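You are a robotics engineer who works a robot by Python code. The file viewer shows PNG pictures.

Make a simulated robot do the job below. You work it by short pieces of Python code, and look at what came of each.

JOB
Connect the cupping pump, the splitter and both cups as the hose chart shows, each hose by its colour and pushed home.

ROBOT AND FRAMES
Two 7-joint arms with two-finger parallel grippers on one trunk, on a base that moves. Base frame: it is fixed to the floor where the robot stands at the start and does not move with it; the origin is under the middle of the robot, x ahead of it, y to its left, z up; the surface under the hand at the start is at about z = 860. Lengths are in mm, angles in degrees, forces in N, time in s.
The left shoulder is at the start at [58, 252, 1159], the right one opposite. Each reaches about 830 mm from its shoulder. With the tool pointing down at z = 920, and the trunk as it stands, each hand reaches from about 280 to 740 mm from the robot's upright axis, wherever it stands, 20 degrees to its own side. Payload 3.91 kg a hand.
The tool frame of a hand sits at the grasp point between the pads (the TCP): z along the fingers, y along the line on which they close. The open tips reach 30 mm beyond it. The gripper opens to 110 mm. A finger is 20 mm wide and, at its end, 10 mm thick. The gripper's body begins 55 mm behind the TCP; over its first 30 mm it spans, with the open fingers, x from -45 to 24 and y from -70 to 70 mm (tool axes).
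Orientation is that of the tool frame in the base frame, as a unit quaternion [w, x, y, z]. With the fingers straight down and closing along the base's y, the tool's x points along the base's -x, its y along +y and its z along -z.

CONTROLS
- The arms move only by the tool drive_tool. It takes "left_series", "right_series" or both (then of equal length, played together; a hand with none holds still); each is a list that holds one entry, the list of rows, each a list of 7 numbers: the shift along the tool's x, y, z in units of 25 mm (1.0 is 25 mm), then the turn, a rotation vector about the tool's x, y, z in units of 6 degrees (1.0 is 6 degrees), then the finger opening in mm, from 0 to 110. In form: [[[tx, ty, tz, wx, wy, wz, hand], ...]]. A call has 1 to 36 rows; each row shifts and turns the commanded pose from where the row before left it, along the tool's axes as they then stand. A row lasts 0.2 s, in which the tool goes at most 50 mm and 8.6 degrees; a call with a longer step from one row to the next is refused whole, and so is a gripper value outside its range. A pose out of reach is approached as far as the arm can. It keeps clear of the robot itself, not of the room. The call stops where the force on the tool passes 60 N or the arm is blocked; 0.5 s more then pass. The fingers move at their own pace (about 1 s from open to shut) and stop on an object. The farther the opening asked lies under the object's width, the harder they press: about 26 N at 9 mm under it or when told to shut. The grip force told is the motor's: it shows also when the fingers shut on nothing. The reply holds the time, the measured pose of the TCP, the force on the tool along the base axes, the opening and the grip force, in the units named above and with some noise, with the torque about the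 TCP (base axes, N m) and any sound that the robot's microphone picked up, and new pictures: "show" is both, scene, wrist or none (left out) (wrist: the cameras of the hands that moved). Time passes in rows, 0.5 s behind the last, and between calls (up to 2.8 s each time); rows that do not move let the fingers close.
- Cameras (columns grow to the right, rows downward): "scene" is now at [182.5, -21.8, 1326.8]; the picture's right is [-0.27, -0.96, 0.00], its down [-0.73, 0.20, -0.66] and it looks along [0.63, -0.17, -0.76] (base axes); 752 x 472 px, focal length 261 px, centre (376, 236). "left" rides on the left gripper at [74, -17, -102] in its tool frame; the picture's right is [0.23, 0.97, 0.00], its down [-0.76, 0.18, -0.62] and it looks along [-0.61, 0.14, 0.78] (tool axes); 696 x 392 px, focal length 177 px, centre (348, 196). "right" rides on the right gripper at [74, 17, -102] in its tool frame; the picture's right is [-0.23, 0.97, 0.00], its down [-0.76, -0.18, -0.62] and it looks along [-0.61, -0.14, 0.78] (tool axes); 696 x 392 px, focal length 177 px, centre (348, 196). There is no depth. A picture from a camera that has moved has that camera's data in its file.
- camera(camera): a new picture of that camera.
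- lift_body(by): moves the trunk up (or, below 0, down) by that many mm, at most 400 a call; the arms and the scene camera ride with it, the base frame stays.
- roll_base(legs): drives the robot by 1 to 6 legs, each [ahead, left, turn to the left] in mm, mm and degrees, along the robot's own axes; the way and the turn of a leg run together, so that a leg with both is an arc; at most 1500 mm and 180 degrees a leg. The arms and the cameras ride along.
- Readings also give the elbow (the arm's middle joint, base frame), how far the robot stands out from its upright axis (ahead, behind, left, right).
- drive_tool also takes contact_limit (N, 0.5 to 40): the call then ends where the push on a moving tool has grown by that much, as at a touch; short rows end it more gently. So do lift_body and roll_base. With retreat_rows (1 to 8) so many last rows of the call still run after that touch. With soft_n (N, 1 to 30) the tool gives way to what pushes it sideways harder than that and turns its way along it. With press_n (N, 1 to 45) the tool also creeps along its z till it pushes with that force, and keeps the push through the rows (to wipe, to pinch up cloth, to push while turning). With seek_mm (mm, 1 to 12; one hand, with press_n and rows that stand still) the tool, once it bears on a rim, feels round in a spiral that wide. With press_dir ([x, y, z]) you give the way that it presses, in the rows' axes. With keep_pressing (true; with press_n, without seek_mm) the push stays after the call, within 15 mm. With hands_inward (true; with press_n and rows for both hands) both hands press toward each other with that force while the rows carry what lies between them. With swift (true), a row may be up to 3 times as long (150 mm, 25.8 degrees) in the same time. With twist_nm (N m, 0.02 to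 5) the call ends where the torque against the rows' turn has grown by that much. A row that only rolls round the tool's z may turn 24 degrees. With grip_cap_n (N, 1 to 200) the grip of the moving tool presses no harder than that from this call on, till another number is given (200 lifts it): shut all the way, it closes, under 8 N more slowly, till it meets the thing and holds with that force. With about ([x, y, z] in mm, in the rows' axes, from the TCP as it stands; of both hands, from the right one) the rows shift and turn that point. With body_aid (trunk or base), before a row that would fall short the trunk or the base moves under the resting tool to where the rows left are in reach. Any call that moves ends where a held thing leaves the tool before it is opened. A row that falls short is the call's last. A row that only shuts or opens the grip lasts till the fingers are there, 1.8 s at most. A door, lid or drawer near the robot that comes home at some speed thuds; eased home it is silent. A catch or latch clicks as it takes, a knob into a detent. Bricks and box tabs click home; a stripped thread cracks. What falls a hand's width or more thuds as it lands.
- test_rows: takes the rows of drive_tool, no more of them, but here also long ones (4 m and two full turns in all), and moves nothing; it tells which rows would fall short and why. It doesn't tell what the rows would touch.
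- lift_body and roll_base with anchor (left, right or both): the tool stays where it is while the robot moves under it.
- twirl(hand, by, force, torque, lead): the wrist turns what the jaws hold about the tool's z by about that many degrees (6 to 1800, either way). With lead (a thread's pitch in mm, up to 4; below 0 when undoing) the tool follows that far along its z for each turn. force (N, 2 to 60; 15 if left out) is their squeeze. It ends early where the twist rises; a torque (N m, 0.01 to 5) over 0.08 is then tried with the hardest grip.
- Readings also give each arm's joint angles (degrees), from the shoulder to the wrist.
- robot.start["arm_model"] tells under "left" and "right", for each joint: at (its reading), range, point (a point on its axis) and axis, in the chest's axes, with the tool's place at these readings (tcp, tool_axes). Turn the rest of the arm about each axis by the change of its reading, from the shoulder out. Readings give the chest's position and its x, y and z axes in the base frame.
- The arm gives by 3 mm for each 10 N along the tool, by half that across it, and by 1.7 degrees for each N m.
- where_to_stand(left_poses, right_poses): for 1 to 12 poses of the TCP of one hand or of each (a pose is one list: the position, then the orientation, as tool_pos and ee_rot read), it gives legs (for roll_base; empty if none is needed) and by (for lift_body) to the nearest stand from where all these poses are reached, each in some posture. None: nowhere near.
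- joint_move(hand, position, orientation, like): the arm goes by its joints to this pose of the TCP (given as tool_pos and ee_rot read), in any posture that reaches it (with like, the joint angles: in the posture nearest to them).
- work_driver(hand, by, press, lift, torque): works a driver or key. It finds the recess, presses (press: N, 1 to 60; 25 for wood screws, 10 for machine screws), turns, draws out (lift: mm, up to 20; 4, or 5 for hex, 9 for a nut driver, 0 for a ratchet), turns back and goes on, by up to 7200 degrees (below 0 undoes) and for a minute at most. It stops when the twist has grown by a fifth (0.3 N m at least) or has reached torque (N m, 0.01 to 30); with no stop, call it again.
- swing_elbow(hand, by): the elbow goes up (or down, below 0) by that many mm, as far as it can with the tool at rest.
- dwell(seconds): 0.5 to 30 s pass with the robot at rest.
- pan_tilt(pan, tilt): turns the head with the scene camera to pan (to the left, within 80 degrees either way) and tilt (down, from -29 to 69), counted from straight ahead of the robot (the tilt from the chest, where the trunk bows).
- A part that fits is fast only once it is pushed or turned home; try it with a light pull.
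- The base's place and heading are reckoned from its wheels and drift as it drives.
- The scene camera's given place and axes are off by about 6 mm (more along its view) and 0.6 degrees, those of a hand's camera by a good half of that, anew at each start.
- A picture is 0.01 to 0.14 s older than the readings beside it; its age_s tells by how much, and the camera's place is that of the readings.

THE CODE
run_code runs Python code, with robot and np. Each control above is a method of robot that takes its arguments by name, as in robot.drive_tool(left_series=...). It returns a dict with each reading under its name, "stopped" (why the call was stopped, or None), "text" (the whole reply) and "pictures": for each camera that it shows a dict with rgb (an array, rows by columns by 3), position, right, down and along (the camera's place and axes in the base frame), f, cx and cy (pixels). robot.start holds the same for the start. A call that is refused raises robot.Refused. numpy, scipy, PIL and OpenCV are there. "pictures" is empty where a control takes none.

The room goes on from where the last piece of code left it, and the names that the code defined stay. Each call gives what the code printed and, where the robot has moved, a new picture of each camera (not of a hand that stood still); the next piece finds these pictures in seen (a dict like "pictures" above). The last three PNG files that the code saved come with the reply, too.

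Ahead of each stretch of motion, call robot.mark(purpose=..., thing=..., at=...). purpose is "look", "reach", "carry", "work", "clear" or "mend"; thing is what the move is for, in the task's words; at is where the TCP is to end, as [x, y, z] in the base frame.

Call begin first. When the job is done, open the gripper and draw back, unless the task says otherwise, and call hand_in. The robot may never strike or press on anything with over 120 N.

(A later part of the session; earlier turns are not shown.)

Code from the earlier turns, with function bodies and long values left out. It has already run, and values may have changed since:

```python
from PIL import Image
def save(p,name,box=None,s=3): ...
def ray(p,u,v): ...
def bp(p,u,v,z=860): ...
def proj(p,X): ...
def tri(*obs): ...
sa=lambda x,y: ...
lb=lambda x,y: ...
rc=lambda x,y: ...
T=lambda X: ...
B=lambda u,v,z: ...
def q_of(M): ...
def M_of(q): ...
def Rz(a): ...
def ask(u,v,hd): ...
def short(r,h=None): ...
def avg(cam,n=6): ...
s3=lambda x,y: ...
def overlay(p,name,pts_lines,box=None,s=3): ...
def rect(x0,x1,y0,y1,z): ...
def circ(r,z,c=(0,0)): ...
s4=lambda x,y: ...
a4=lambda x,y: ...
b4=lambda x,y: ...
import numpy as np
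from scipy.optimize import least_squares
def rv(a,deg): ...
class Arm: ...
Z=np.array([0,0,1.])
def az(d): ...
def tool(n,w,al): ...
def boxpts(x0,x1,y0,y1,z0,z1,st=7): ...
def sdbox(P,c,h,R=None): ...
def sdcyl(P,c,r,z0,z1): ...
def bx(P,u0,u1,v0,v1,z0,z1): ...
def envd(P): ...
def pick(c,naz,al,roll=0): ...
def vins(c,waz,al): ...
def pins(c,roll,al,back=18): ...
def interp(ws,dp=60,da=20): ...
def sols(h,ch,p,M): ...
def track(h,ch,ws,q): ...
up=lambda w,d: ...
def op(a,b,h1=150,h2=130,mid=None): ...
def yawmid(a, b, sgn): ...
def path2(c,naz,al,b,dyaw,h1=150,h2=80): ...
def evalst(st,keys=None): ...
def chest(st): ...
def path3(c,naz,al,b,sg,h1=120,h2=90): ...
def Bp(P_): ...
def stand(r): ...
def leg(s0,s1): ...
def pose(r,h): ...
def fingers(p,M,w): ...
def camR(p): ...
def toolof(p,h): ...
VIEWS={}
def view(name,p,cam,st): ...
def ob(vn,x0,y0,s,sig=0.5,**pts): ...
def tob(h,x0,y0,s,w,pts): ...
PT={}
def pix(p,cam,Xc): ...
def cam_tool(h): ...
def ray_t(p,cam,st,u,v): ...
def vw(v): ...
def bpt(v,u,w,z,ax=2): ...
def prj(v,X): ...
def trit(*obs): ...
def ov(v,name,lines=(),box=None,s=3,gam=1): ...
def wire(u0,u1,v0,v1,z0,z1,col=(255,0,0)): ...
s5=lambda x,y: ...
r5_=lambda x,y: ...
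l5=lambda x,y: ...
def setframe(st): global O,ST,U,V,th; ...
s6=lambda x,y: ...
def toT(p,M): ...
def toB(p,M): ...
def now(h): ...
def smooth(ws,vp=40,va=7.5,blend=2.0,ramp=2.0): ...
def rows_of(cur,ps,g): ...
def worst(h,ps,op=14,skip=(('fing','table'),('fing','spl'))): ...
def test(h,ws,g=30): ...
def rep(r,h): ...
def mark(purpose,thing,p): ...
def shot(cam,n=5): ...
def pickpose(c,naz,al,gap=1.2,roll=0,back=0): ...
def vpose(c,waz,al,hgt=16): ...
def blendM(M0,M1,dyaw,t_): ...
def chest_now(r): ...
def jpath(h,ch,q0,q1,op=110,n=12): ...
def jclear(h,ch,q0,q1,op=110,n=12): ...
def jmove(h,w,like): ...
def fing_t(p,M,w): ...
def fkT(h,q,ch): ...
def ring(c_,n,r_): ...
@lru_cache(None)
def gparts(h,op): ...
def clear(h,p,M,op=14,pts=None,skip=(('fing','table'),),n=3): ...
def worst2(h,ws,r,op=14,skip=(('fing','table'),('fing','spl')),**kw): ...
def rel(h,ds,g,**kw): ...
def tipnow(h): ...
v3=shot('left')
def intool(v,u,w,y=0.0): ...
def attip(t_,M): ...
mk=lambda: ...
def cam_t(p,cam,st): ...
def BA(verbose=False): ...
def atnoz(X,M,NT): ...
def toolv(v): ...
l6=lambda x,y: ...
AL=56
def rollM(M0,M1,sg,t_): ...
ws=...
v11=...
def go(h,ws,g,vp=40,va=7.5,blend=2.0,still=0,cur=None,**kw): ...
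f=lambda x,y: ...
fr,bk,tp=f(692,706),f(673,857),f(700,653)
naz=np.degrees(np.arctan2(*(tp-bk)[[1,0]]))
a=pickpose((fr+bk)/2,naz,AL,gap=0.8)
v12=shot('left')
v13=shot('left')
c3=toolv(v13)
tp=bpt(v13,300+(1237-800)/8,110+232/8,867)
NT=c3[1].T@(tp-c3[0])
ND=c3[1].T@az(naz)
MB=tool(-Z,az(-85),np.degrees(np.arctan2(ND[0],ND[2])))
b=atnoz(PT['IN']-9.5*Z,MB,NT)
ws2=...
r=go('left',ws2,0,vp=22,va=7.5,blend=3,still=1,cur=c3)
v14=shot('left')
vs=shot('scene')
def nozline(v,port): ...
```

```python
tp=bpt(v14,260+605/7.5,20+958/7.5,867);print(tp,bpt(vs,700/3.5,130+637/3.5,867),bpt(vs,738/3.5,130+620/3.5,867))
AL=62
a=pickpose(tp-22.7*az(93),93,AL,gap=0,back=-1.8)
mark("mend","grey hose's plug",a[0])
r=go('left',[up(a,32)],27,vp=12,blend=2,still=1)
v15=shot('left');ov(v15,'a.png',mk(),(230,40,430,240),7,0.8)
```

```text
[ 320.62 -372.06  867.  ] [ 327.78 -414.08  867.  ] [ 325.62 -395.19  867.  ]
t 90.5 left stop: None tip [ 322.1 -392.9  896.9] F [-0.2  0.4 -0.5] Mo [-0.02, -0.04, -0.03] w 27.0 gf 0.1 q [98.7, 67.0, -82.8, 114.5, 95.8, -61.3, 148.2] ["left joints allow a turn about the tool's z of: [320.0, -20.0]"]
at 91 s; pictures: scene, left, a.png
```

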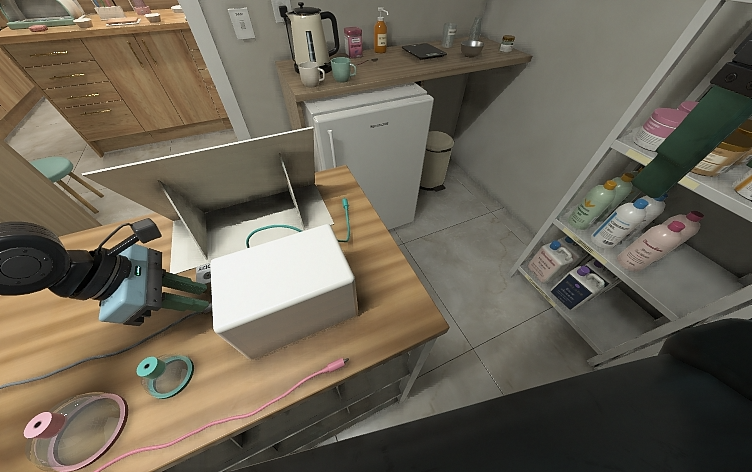

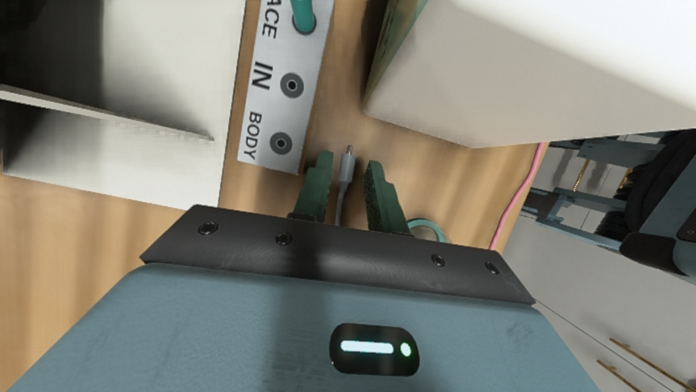

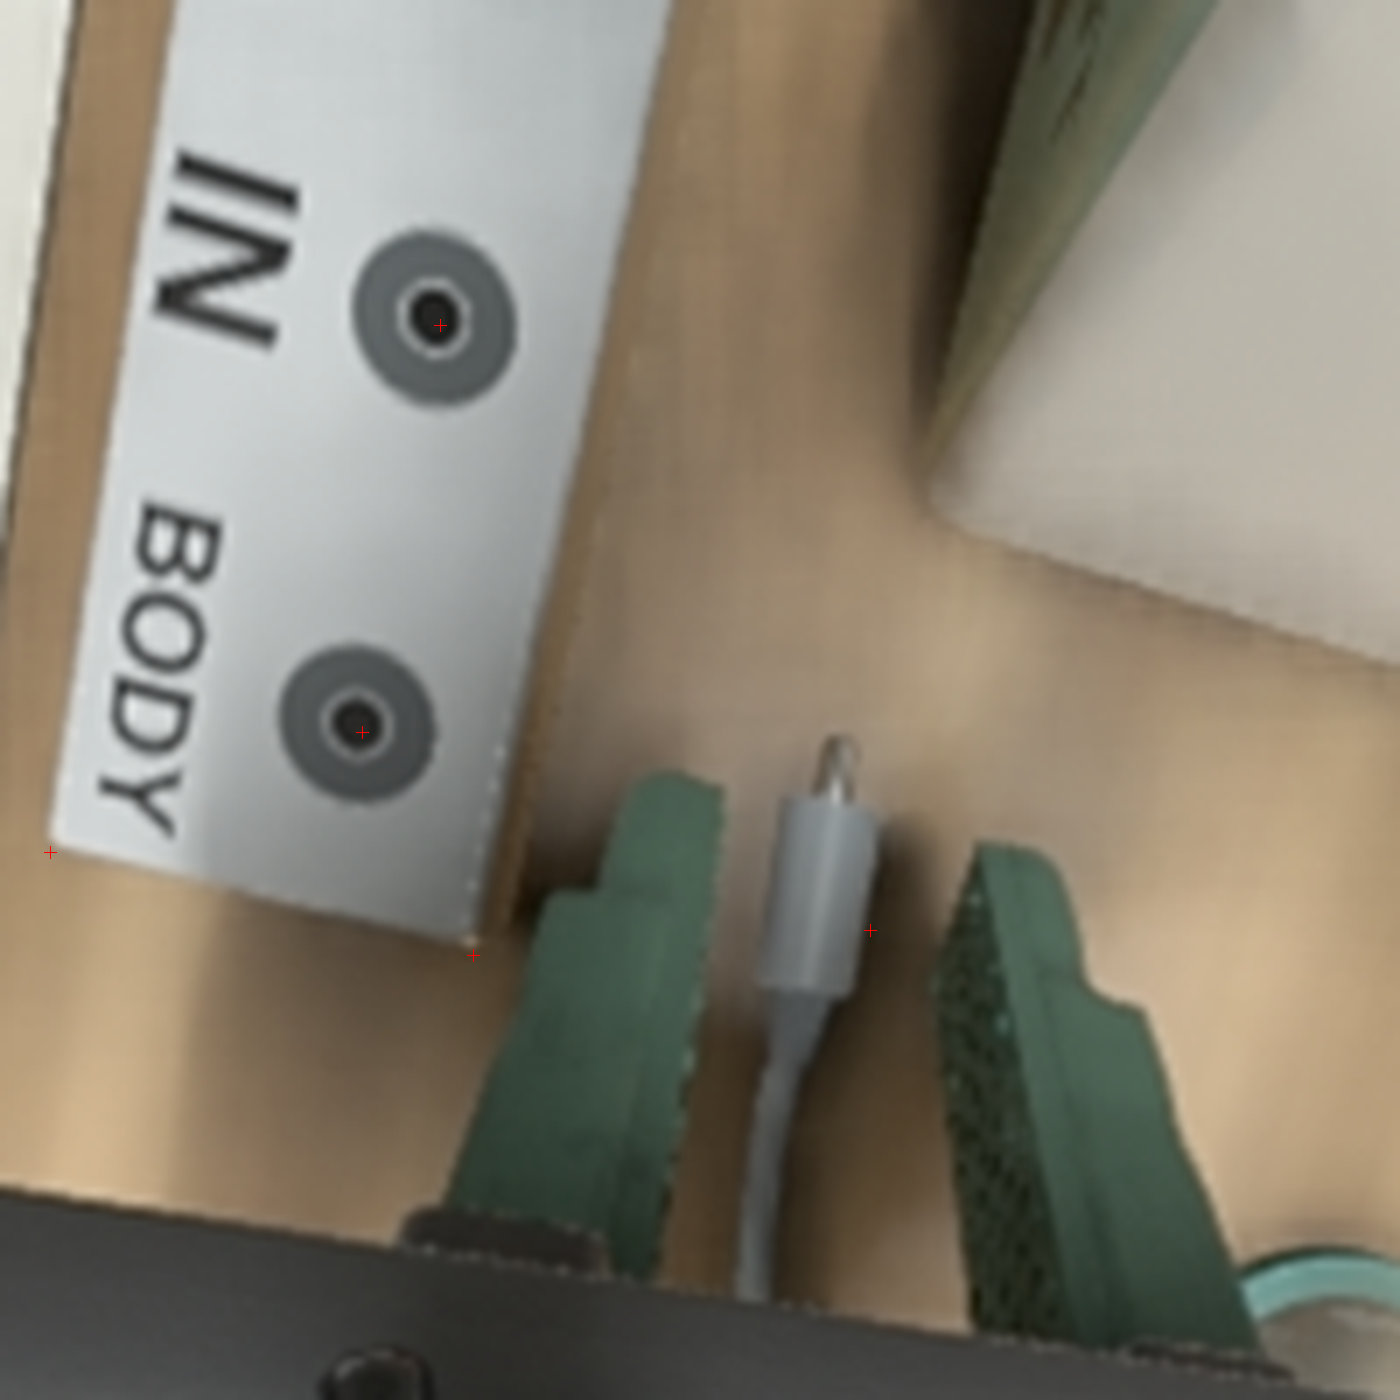

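```python
def reg(v,x0,y0,s,**pts):
    "fit only this view's position noise to known points"
    p=VIEWS[v][0];d=p.setdefault('_d',np.zeros(3))
    def res(x):
        d[:]=x;return np.r_[x/0.7,np.concatenate([(prj(v,PT[k])[0]-[x0+a/s,y0+b/s])/0.3 for k,(a,b) in pts.items()])]
    s_=least_squares(res,np.zeros(3));res(s_.x);print('reg',d,s_.fun[3:].round(1))
reg(v15,230,40,7,IN=(435,318),BODY=(357,724),s1=(468,946),s2=(45,849))
f=lambda x,y:bpt(v15,230+x/7,40+y/7,867)
fr,bk,tp=f(832,803),f(805,992),f(842,733);naz=np.degrees(np.arctan2(*(tp-bk)[[1,0]]));print(fr,bk,tp,naz)
a=pickpose((fr+bk)/2,naz,AL,gap=0,back=-1.5)
r=go('left',[up(a,3)],27,vp=11,blend=2,cur=toolv(v15))
r=rel('left',[(0,0,-1.5)]+[(0,0,-0.8)]*6,27,contact_limit=3)
v16=shot('left');print(tipnow('left'))
r=rel('left',[(0,0,0)],0)
v17=shot('left');print(tipnow('left'))
Image.fromarray(np.hstack([ov(v,None,[],(310,110,390,240),7) for v in(v3,v16,v17)])).save('a.png')
```

```text
reg [ 0.58 -0.68  0.07] [ 0.1  0.1  0.2  0.6  0.2  1.4 -0.2 -1.7]
[ 322.92 -381.75  867.  ] [ 325.81 -408.18  867.  ] [ 321.89 -372.31  867.  ] 96.22963131040152
t 91.8 left stop: None tip [ 323.5 -392.4  868.5] F [ 0.3 -0.4 -0.8] Mo [-0.01, -0.02, -0.06] w 27.0 gf 0.0 q [95.5, 66.9, -84.2, 114.8, 90.9, -57.2, 152.0] ["left joints allow a turn about the tool's z of: [320.0, -20.0]"]
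t 93.8 left stop: stopped in row 7 (left hand): the force on the tool changed by as much as was asked; the commanded pose now lies on the row's line, as far along as the tool got tip [ 325.7 -392.7  865.4] F [-0.6 -0.1 -0.1] Mo [0.0, 0.02, 0.04] w 27.0 gf 0.0 q [95.0, 66.7, -84.2, 114.7, 90.6, -56.9, 151.9] ["left joints allow a turn about the tool's z of: [320.0, -20.0]", "stopped in row 7 (left hand): the force on the tool changed by as much as was asked; the commanded pose now lies on the row's line, as far along as the tool got"]
[ 324.59 -393.1   864.37]
t 94.4 left stop: None tip [ 325.9 -392.7  865.4] F [0.8 0.5 0.3] Mo [0.02, -0.02, -0.01] w 12.5 gf 26.3 q [95.0, 66.7, -84.2, 114.7, 90.6, -56.9, 151.9] ["left joints allow a turn about the tool's z of: [320.0, -20.0]"]
[ 324.7  -393.1   864.38]
at 94 s; pictures: scene, left, a.png
```

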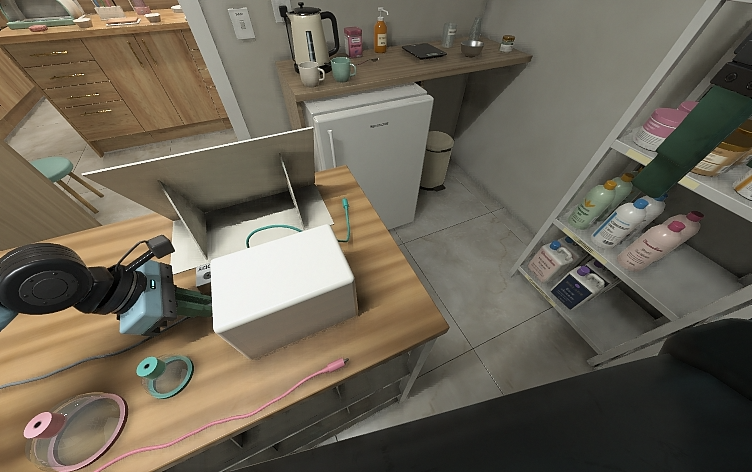

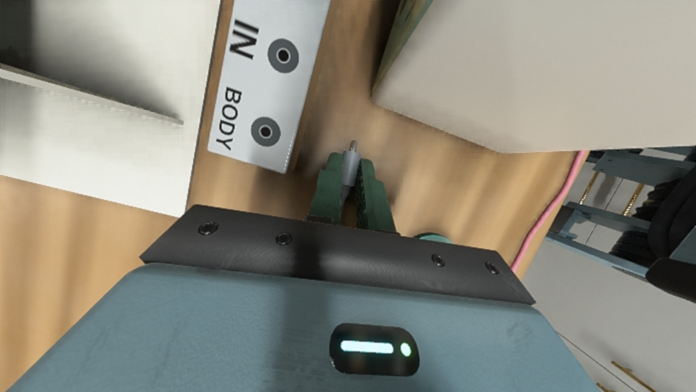

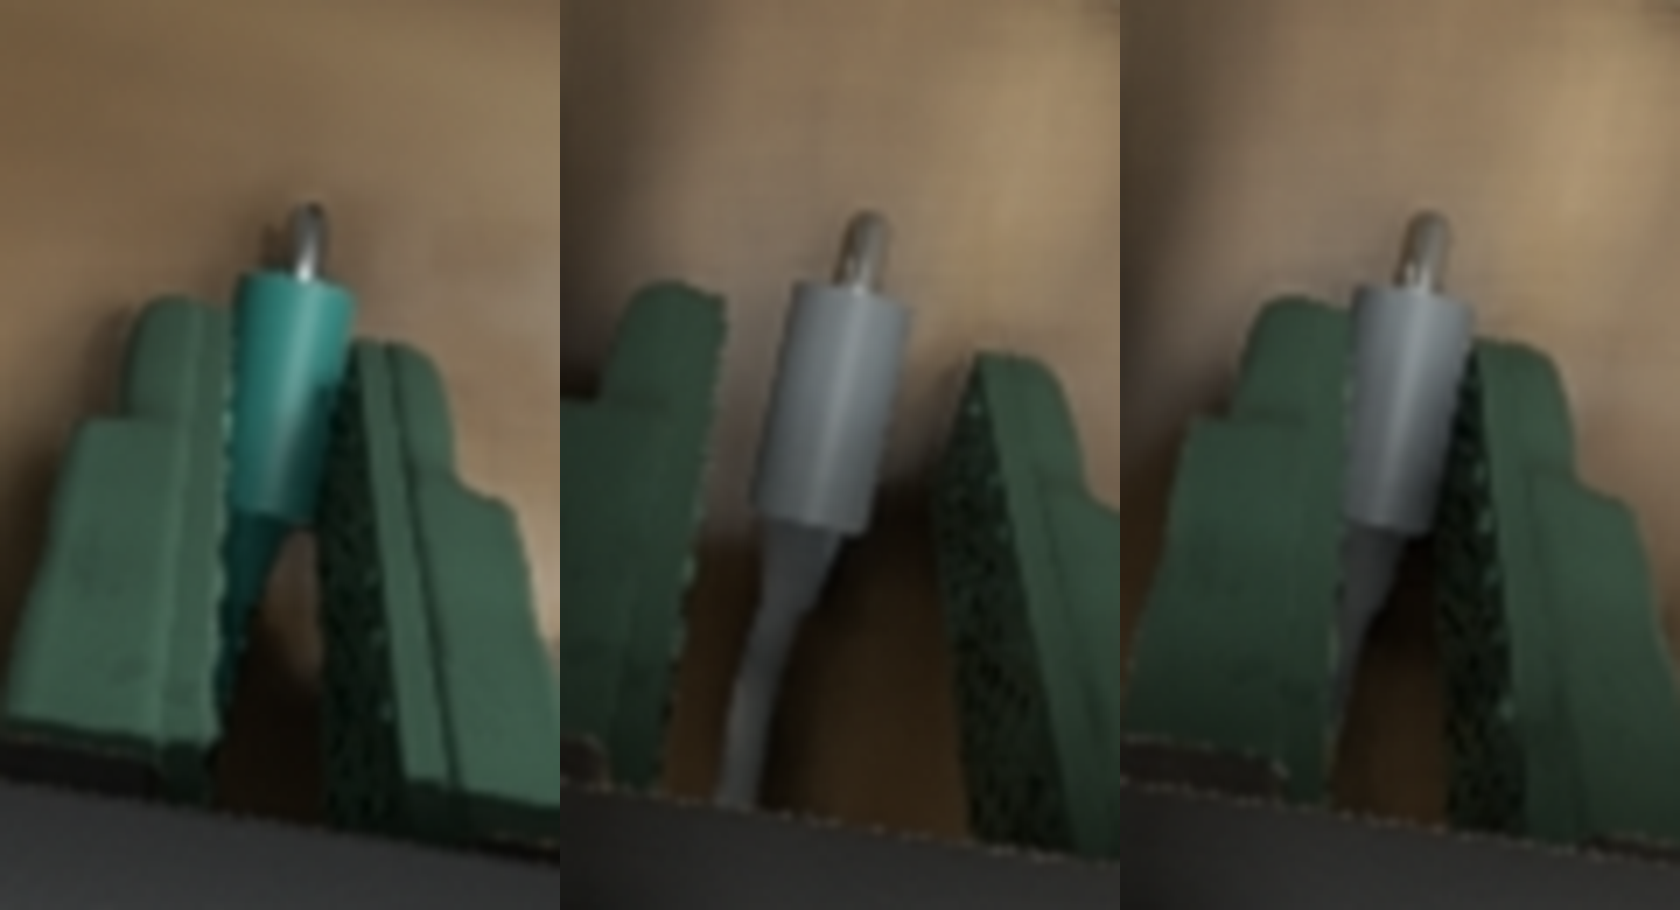

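```python
reg(v17,0,0,1,IN=(283.5,56),BODY=(265.5,131.7))
c3=toolv(v17);tp=bpt(v17,310+(1433-1120)/7,110+211/7,867);NT=c3[1].T@(tp-c3[0]);ND=c3[1].T@az(naz);print(NT,ND)
MB=tool(-Z,az(-85),np.degrees(np.arctan2(ND[0],ND[2])));b=atnoz(PT['IN']-9.5*Z,MB,NT)
ws2=[up(a,75),attip((320,-400,970),rollM(a[1],MB,1,.25)),attip((305,-395,988),rollM(a[1],MB,1,.5)),attip((285,-375,985),rollM(a[1],MB,1,.75)),up(b,62),up(b,29.5)]
print(worst2('left',ws2+[b],r))
mark("carry","grey hose to the splitter's IN port",b[0])
r=go('left',[up(a,50)],0,vp=12,blend=3,cur=c3)
v18=shot('left')
if not r['stopped'] and r['left_gripper_width']>12.2:
    r=go('left',ws2,0,vp=20,va=7,blend=3,still=1)
v14=shot('left');vs=shot('scene')
ov(v14,'a.png',mk()+nozline(v14,PT['IN']),(260,20,440,200),7.5,0.7);ov(vs,'b.png',[],(0,130,400,472),3.5)
```

```text
reg [-0.08 -0.41  0.23] [-0.3 -0.3  0.3  0.5]
[19.82 -0.15 37.75] [0.88 0.   0.47]
(30, [(8, 'cam', 'table', 29), (24, 'back', 'small', 0), (30, 'fing', 'pump', 22), (31, 'body', 'small', 0), (33, 'body', 'spl', 29)], [72.0, 60.0, -60.0, 97.0, 124.0, -44.0, -68.0])
t 96.3 left stop: None tip [ 325.1 -392.   915.3] F [ 0.6 -1.2 -0.4] Mo [0.01, -0.01, 0.02] w 12.5 gf 26.1 q [99.2, 67.8, -80.3, 116.8, 94.6, -63.0, 153.7] ["left joints allow a turn about the tool's z of: [320.0, -20.0]"]
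t 103.4 left stop: None tip [ 264.5 -341.7  927.9] F [ 0.3  0.  -1.1] Mo [0.01, -0.01, 0.01] w 12.5 gf 26.2 q [73.9, 61.8, -58.4, 99.7, 123.7, -45.8, -63.4] ["left joints allow a turn about the tool's z of: [110.0, -260.0]"]
at 103 s; pictures: scene, left, a.png, b.png
```

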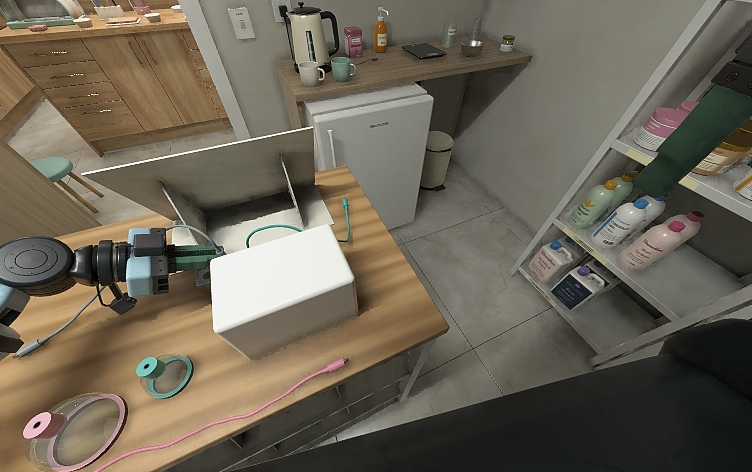

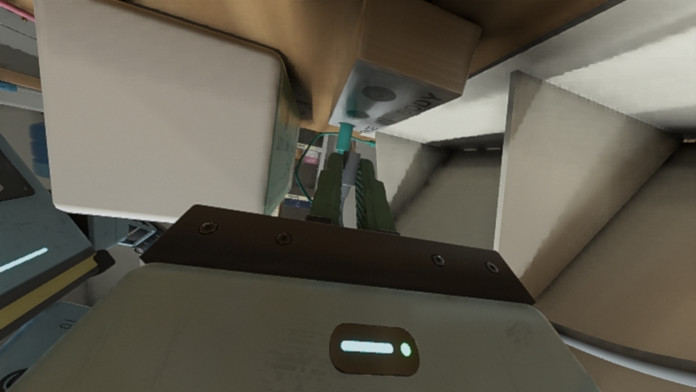

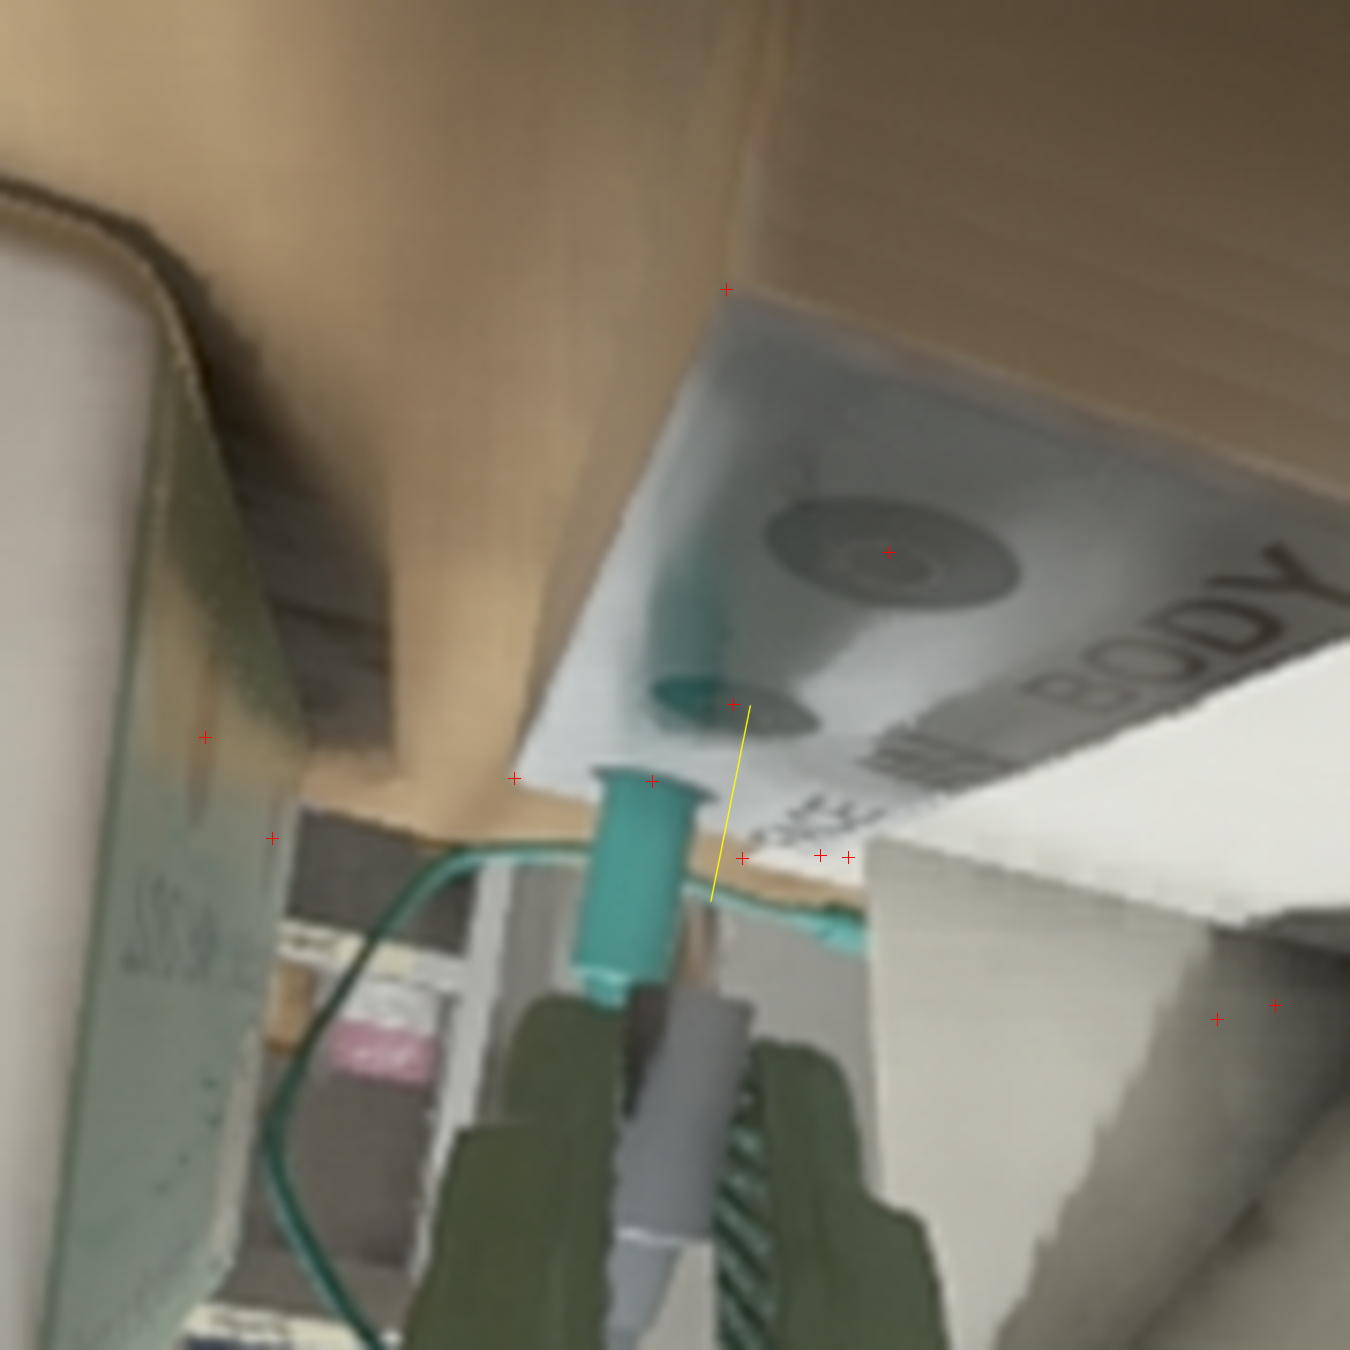

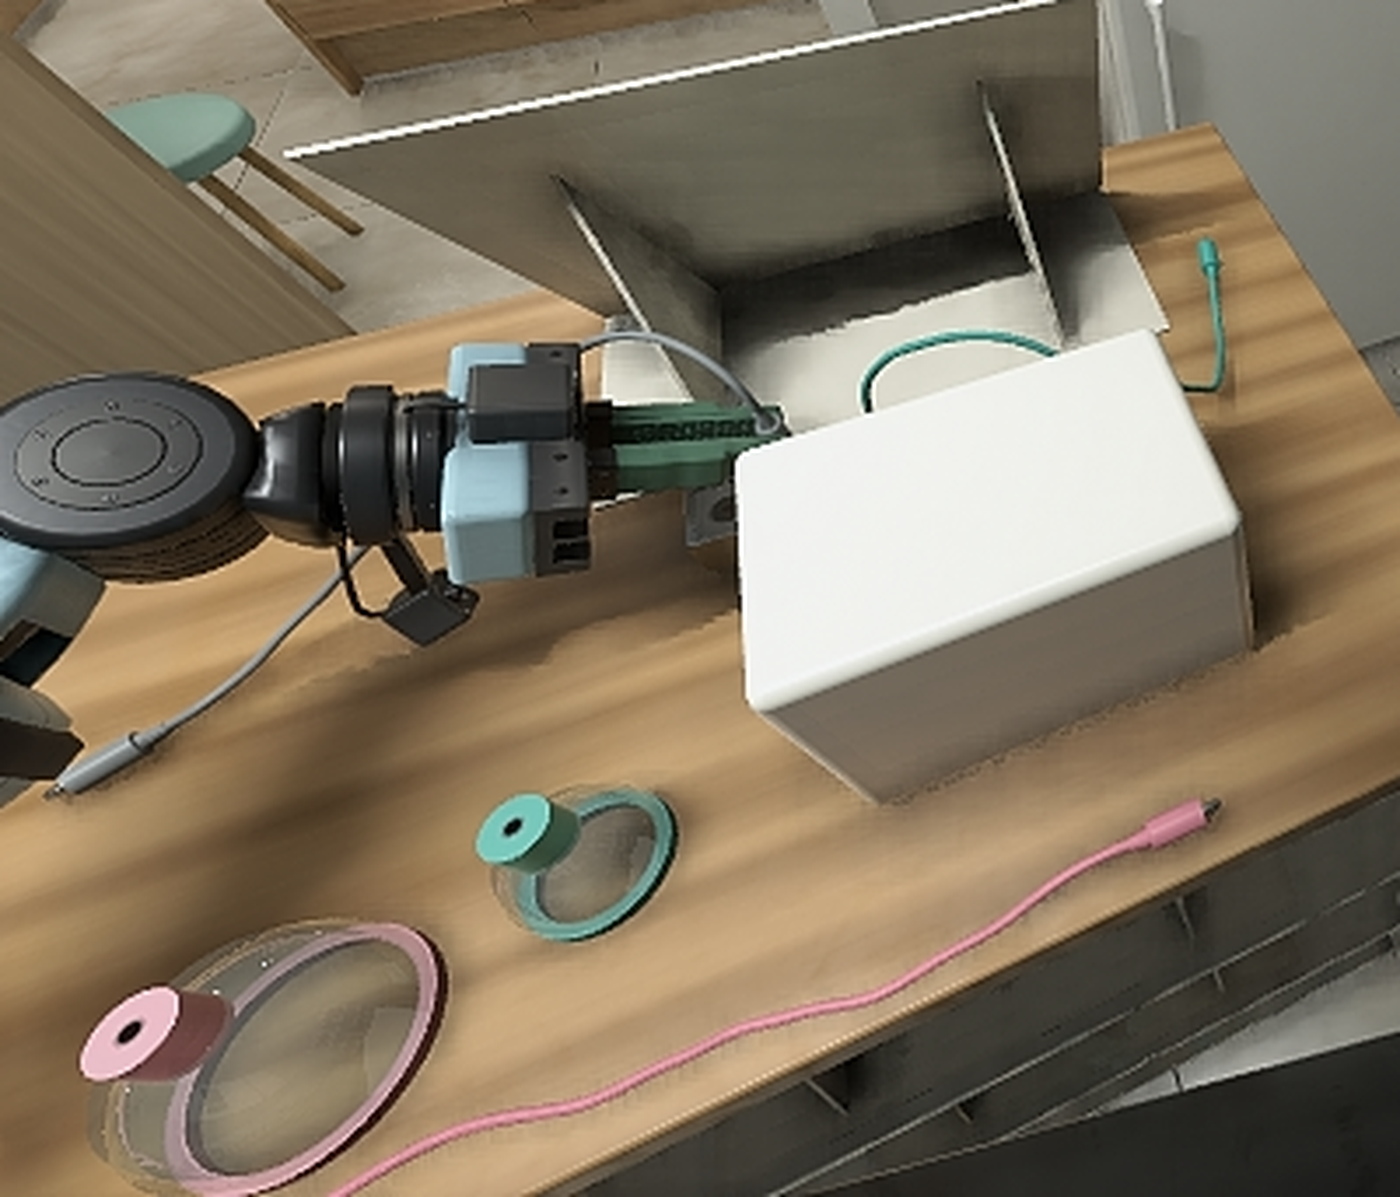

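```python
reg(v14,260,20,7.5,BODY=(888,560),IN=(735,707),FACE=(655,785),s3=(512,778))
def fixNT(v,u,w,NT):
    p,h,st=vw(v);o,Rc=cam_tool(h);d=Rc@np.array([(u-p['cx'])/p['f'],(w-p['cy'])/p['f'],1]);d/=np.linalg.norm(d);return o+d*((NT-o)@d)
NT=fixNT(v14,260+704/7.5,20+903/7.5,NT);print(NT)
c=toolv(v14);d=PT['IN']-(c[0]+c[1]@NT);print('offset',d,c[1]@ND);d[2]+=3
r=rel('left',[d*.4,d*.35,d*.25,(0,0,0)],0)
v19=shot('left')
ov(v19,'a.png',mk()+nozline(v19,PT['IN']),(310,80,420,190),12,0.6)
```

```text
reg [ 0.15 -0.32 -0.29] [ 0.4 -0.7 -0.6  0.3 -1.  -0.4  1.1  1.3]
[19.49 -0.75 37.7 ]
offset [  0.73   1.24 -19.56] [-0.  0. -1.]
t 104.3 left stop: None tip [ 264.9 -340.3  911.3] F [-0.3 -0.1 -0.4] Mo [0.01, -0.04, 0.03] w 12.5 gf 26.7 q [72.1, 60.8, -58.4, 98.8, 123.4, -45.0, -65.3] ["left joints allow a turn about the tool's z of: [110.0, -260.0]"]
at 104 s; pictures: scene, left, a.png
```

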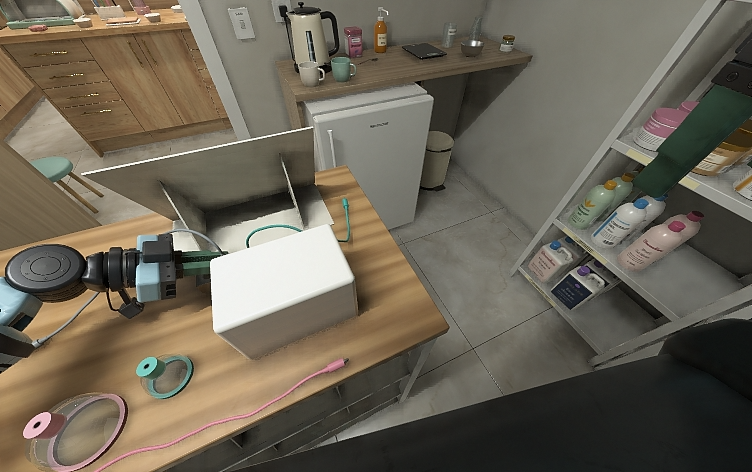

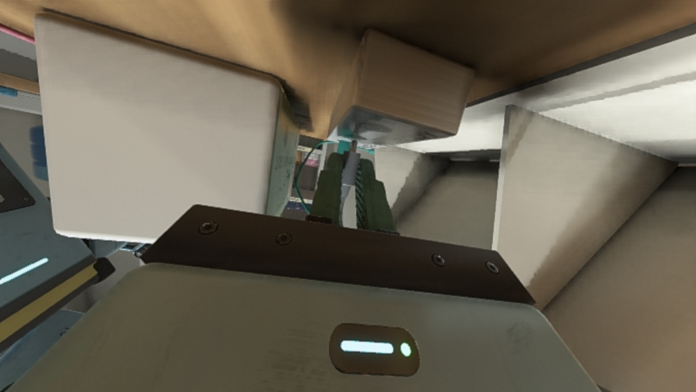

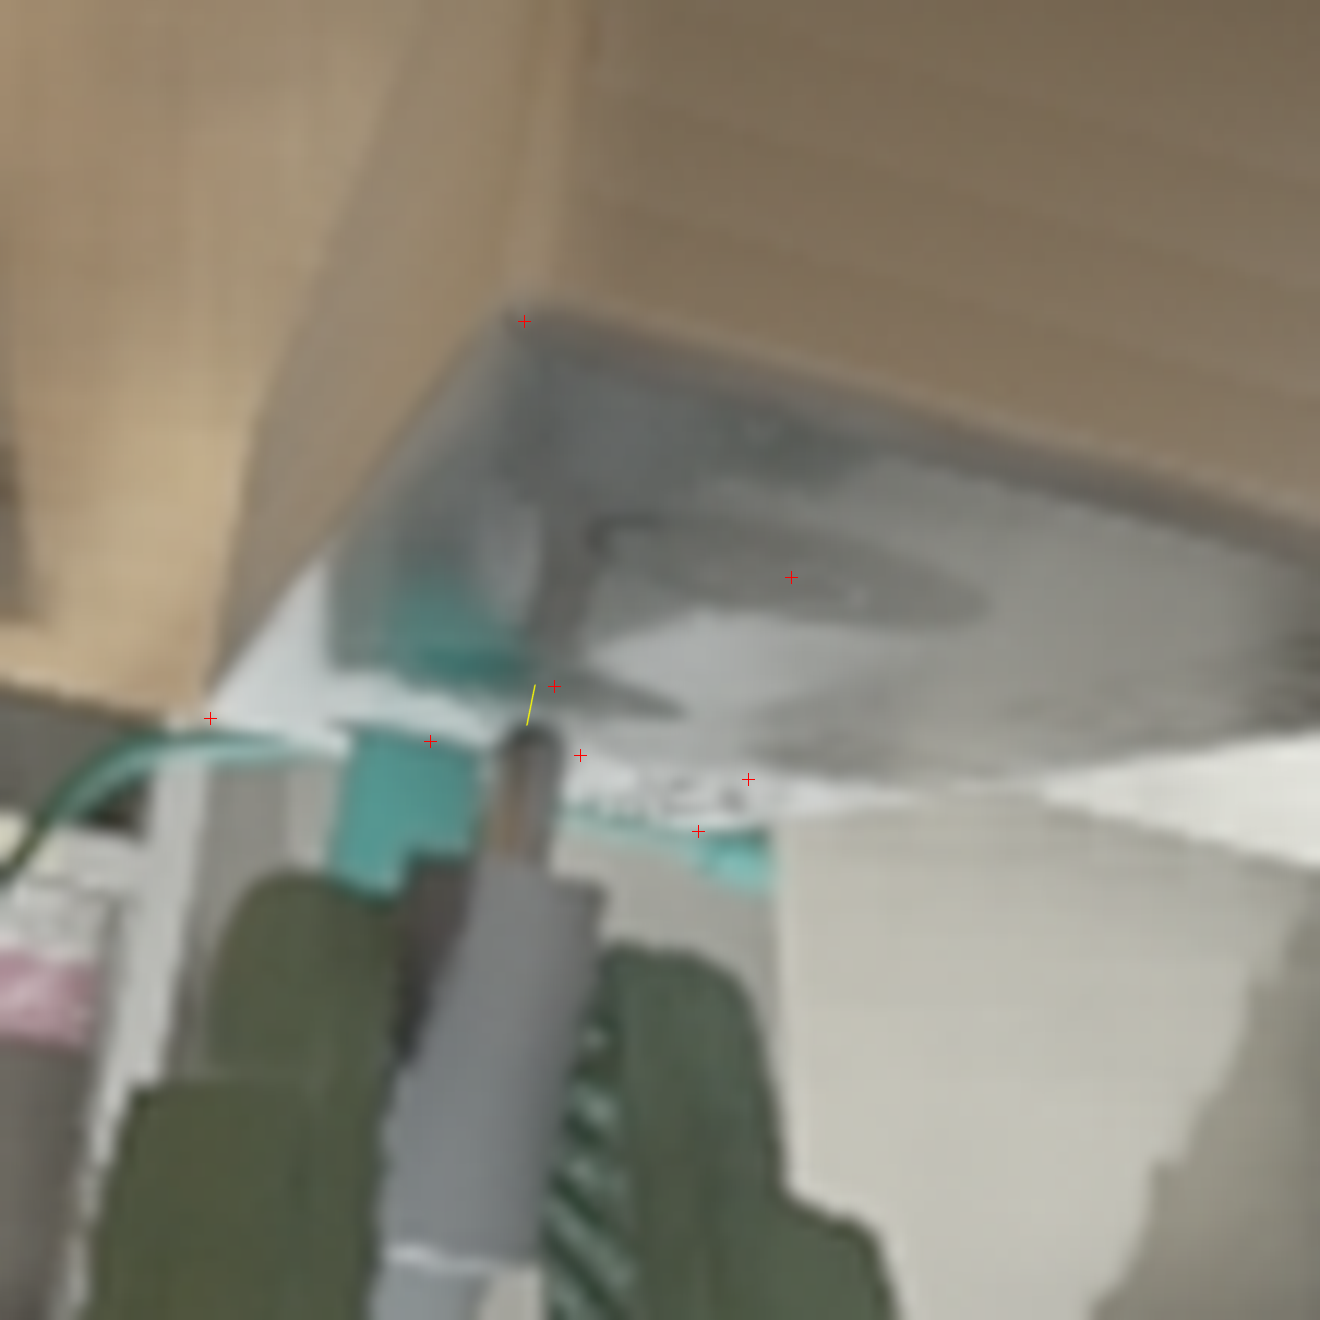

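```python
reg(v19,310,80,12,BODY=(785,571),IN=(541,681),FACE=(418,738))
c=toolv(v19);d=PT['IN']-(c[0]+c[1]@NT);print('offset',d)
mark("work","grey hose into the splitter's IN port",b[0])
r=rel('left',[(d[0]*.8,d[1]*.5,-1.5)]+[(0,0,-1.2)]*13+[(0,0,0)]*2,0,contact_limit=16)
v20=shot('left');c=now('left');print(c[0]+c[1]@NT-PT['IN'],c[1]@ND)
ov(v20,'a.png',[],(310,80,420,190),10,0.6)
```

```text
reg [-0.6   0.57  0.04] [-1.4 -0.1  1.3  0.2  1.4 -0. ]
offset [-0.29 -1.88 -2.62]
t 107.8 left stop: None tip [ 265.5 -341.5  899.2] F [ 2.2 -0.8 11.8] Mo [0.24, -0.06, 0.0] w 12.5 gf 25.9 q [69.8, 60.1, -57.4, 97.4, 124.5, -44.7, -68.3] ["left joints allow a turn about the tool's z of: [110.0, -260.0]", 'heard: snap']
[ 0.07 -0.35 -9.47] [-0.01  0.01 -1.  ]
at 108 s; pictures: scene, left, a.png
```

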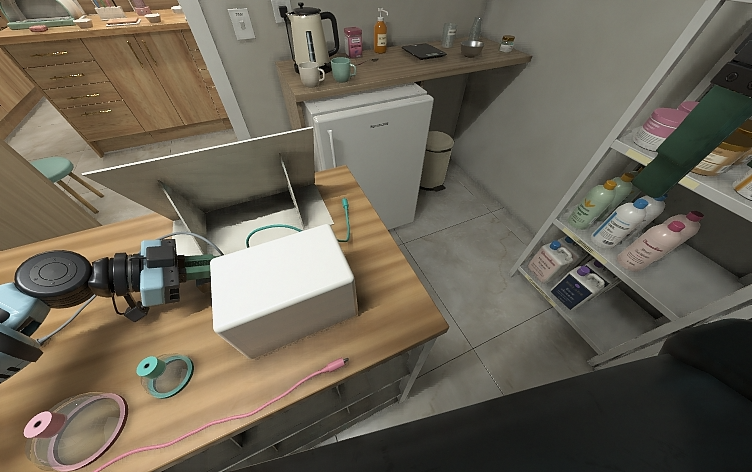

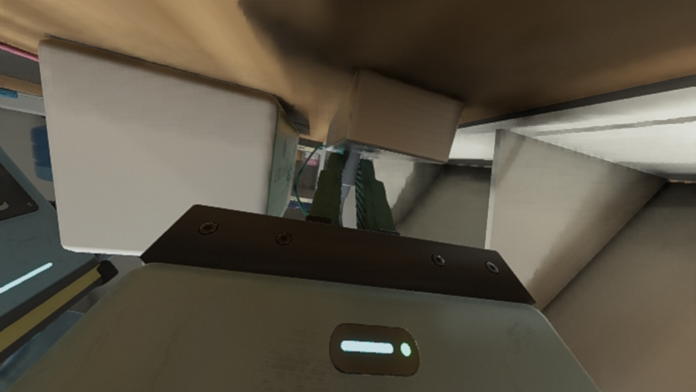

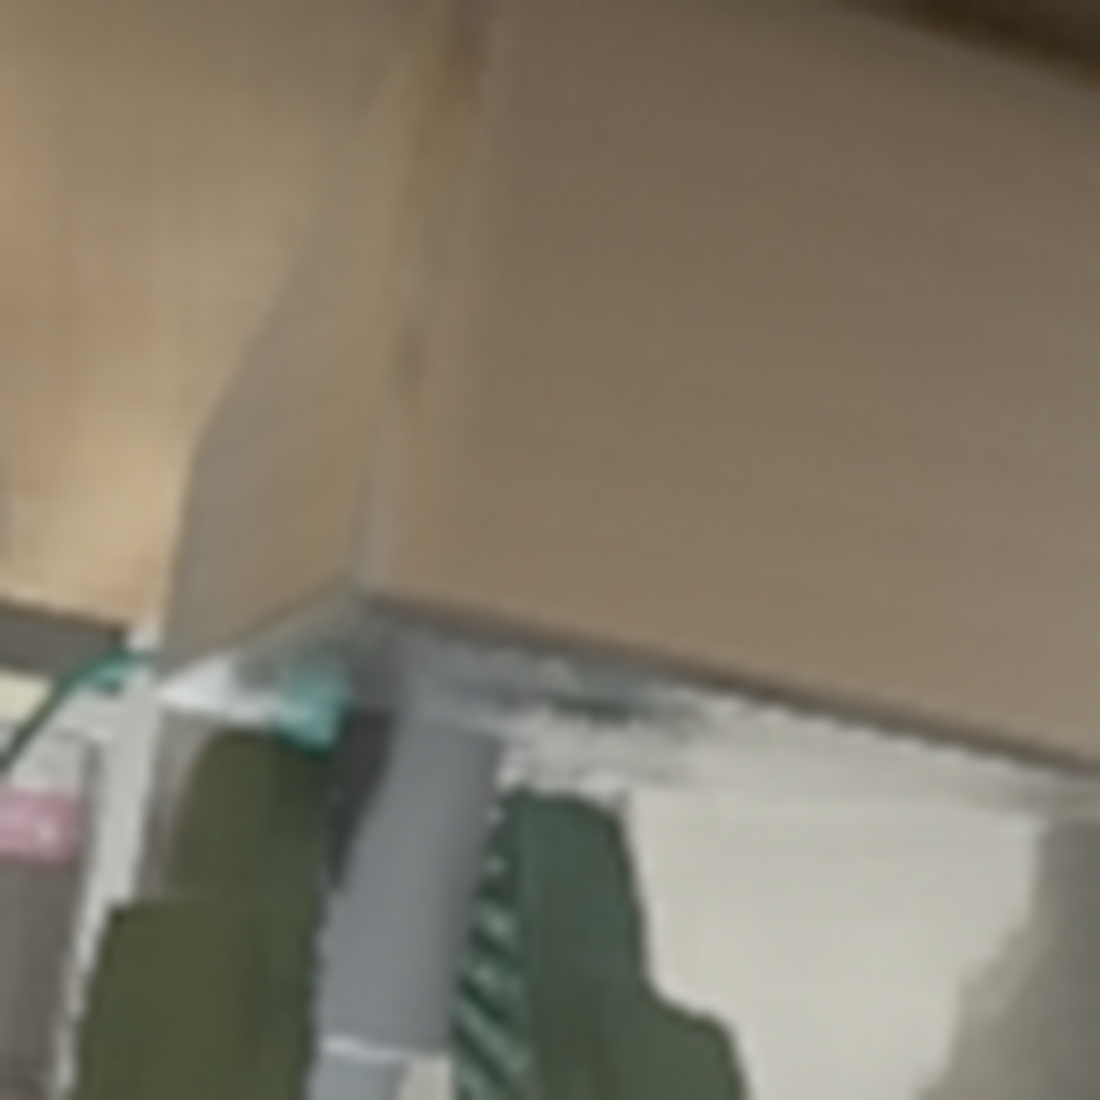

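```python
r=rel('left',[(0,0,2.1)]*2+[(0,0,1)]*2+[(0,0,0)]*3,0)
v21=shot('left');vs=shot('scene')
ov(v21,'a.png',[],(310,110,400,190),8,0.6)
Image.fromarray(np.hstack([ov(vs,None,[],(310,180,380,260),10),ov(vs,None,[],(0,285,100,365),10)])).save('b.png')
```

```text
t 109.3 left stop: None tip [ 265.3 -341.3  899.2] F [ 0.7 -0.3 -2.7] Mo [-0.06, 0.0, -0.02] w 12.5 gf 25.7 q [70.5, 60.3, -57.9, 97.8, 123.4, -44.8, -66.8] ["left joints allow a turn about the tool's z of: [110.0, -260.0]"]
at 109 s; pictures: scene, a.png, b.png
```

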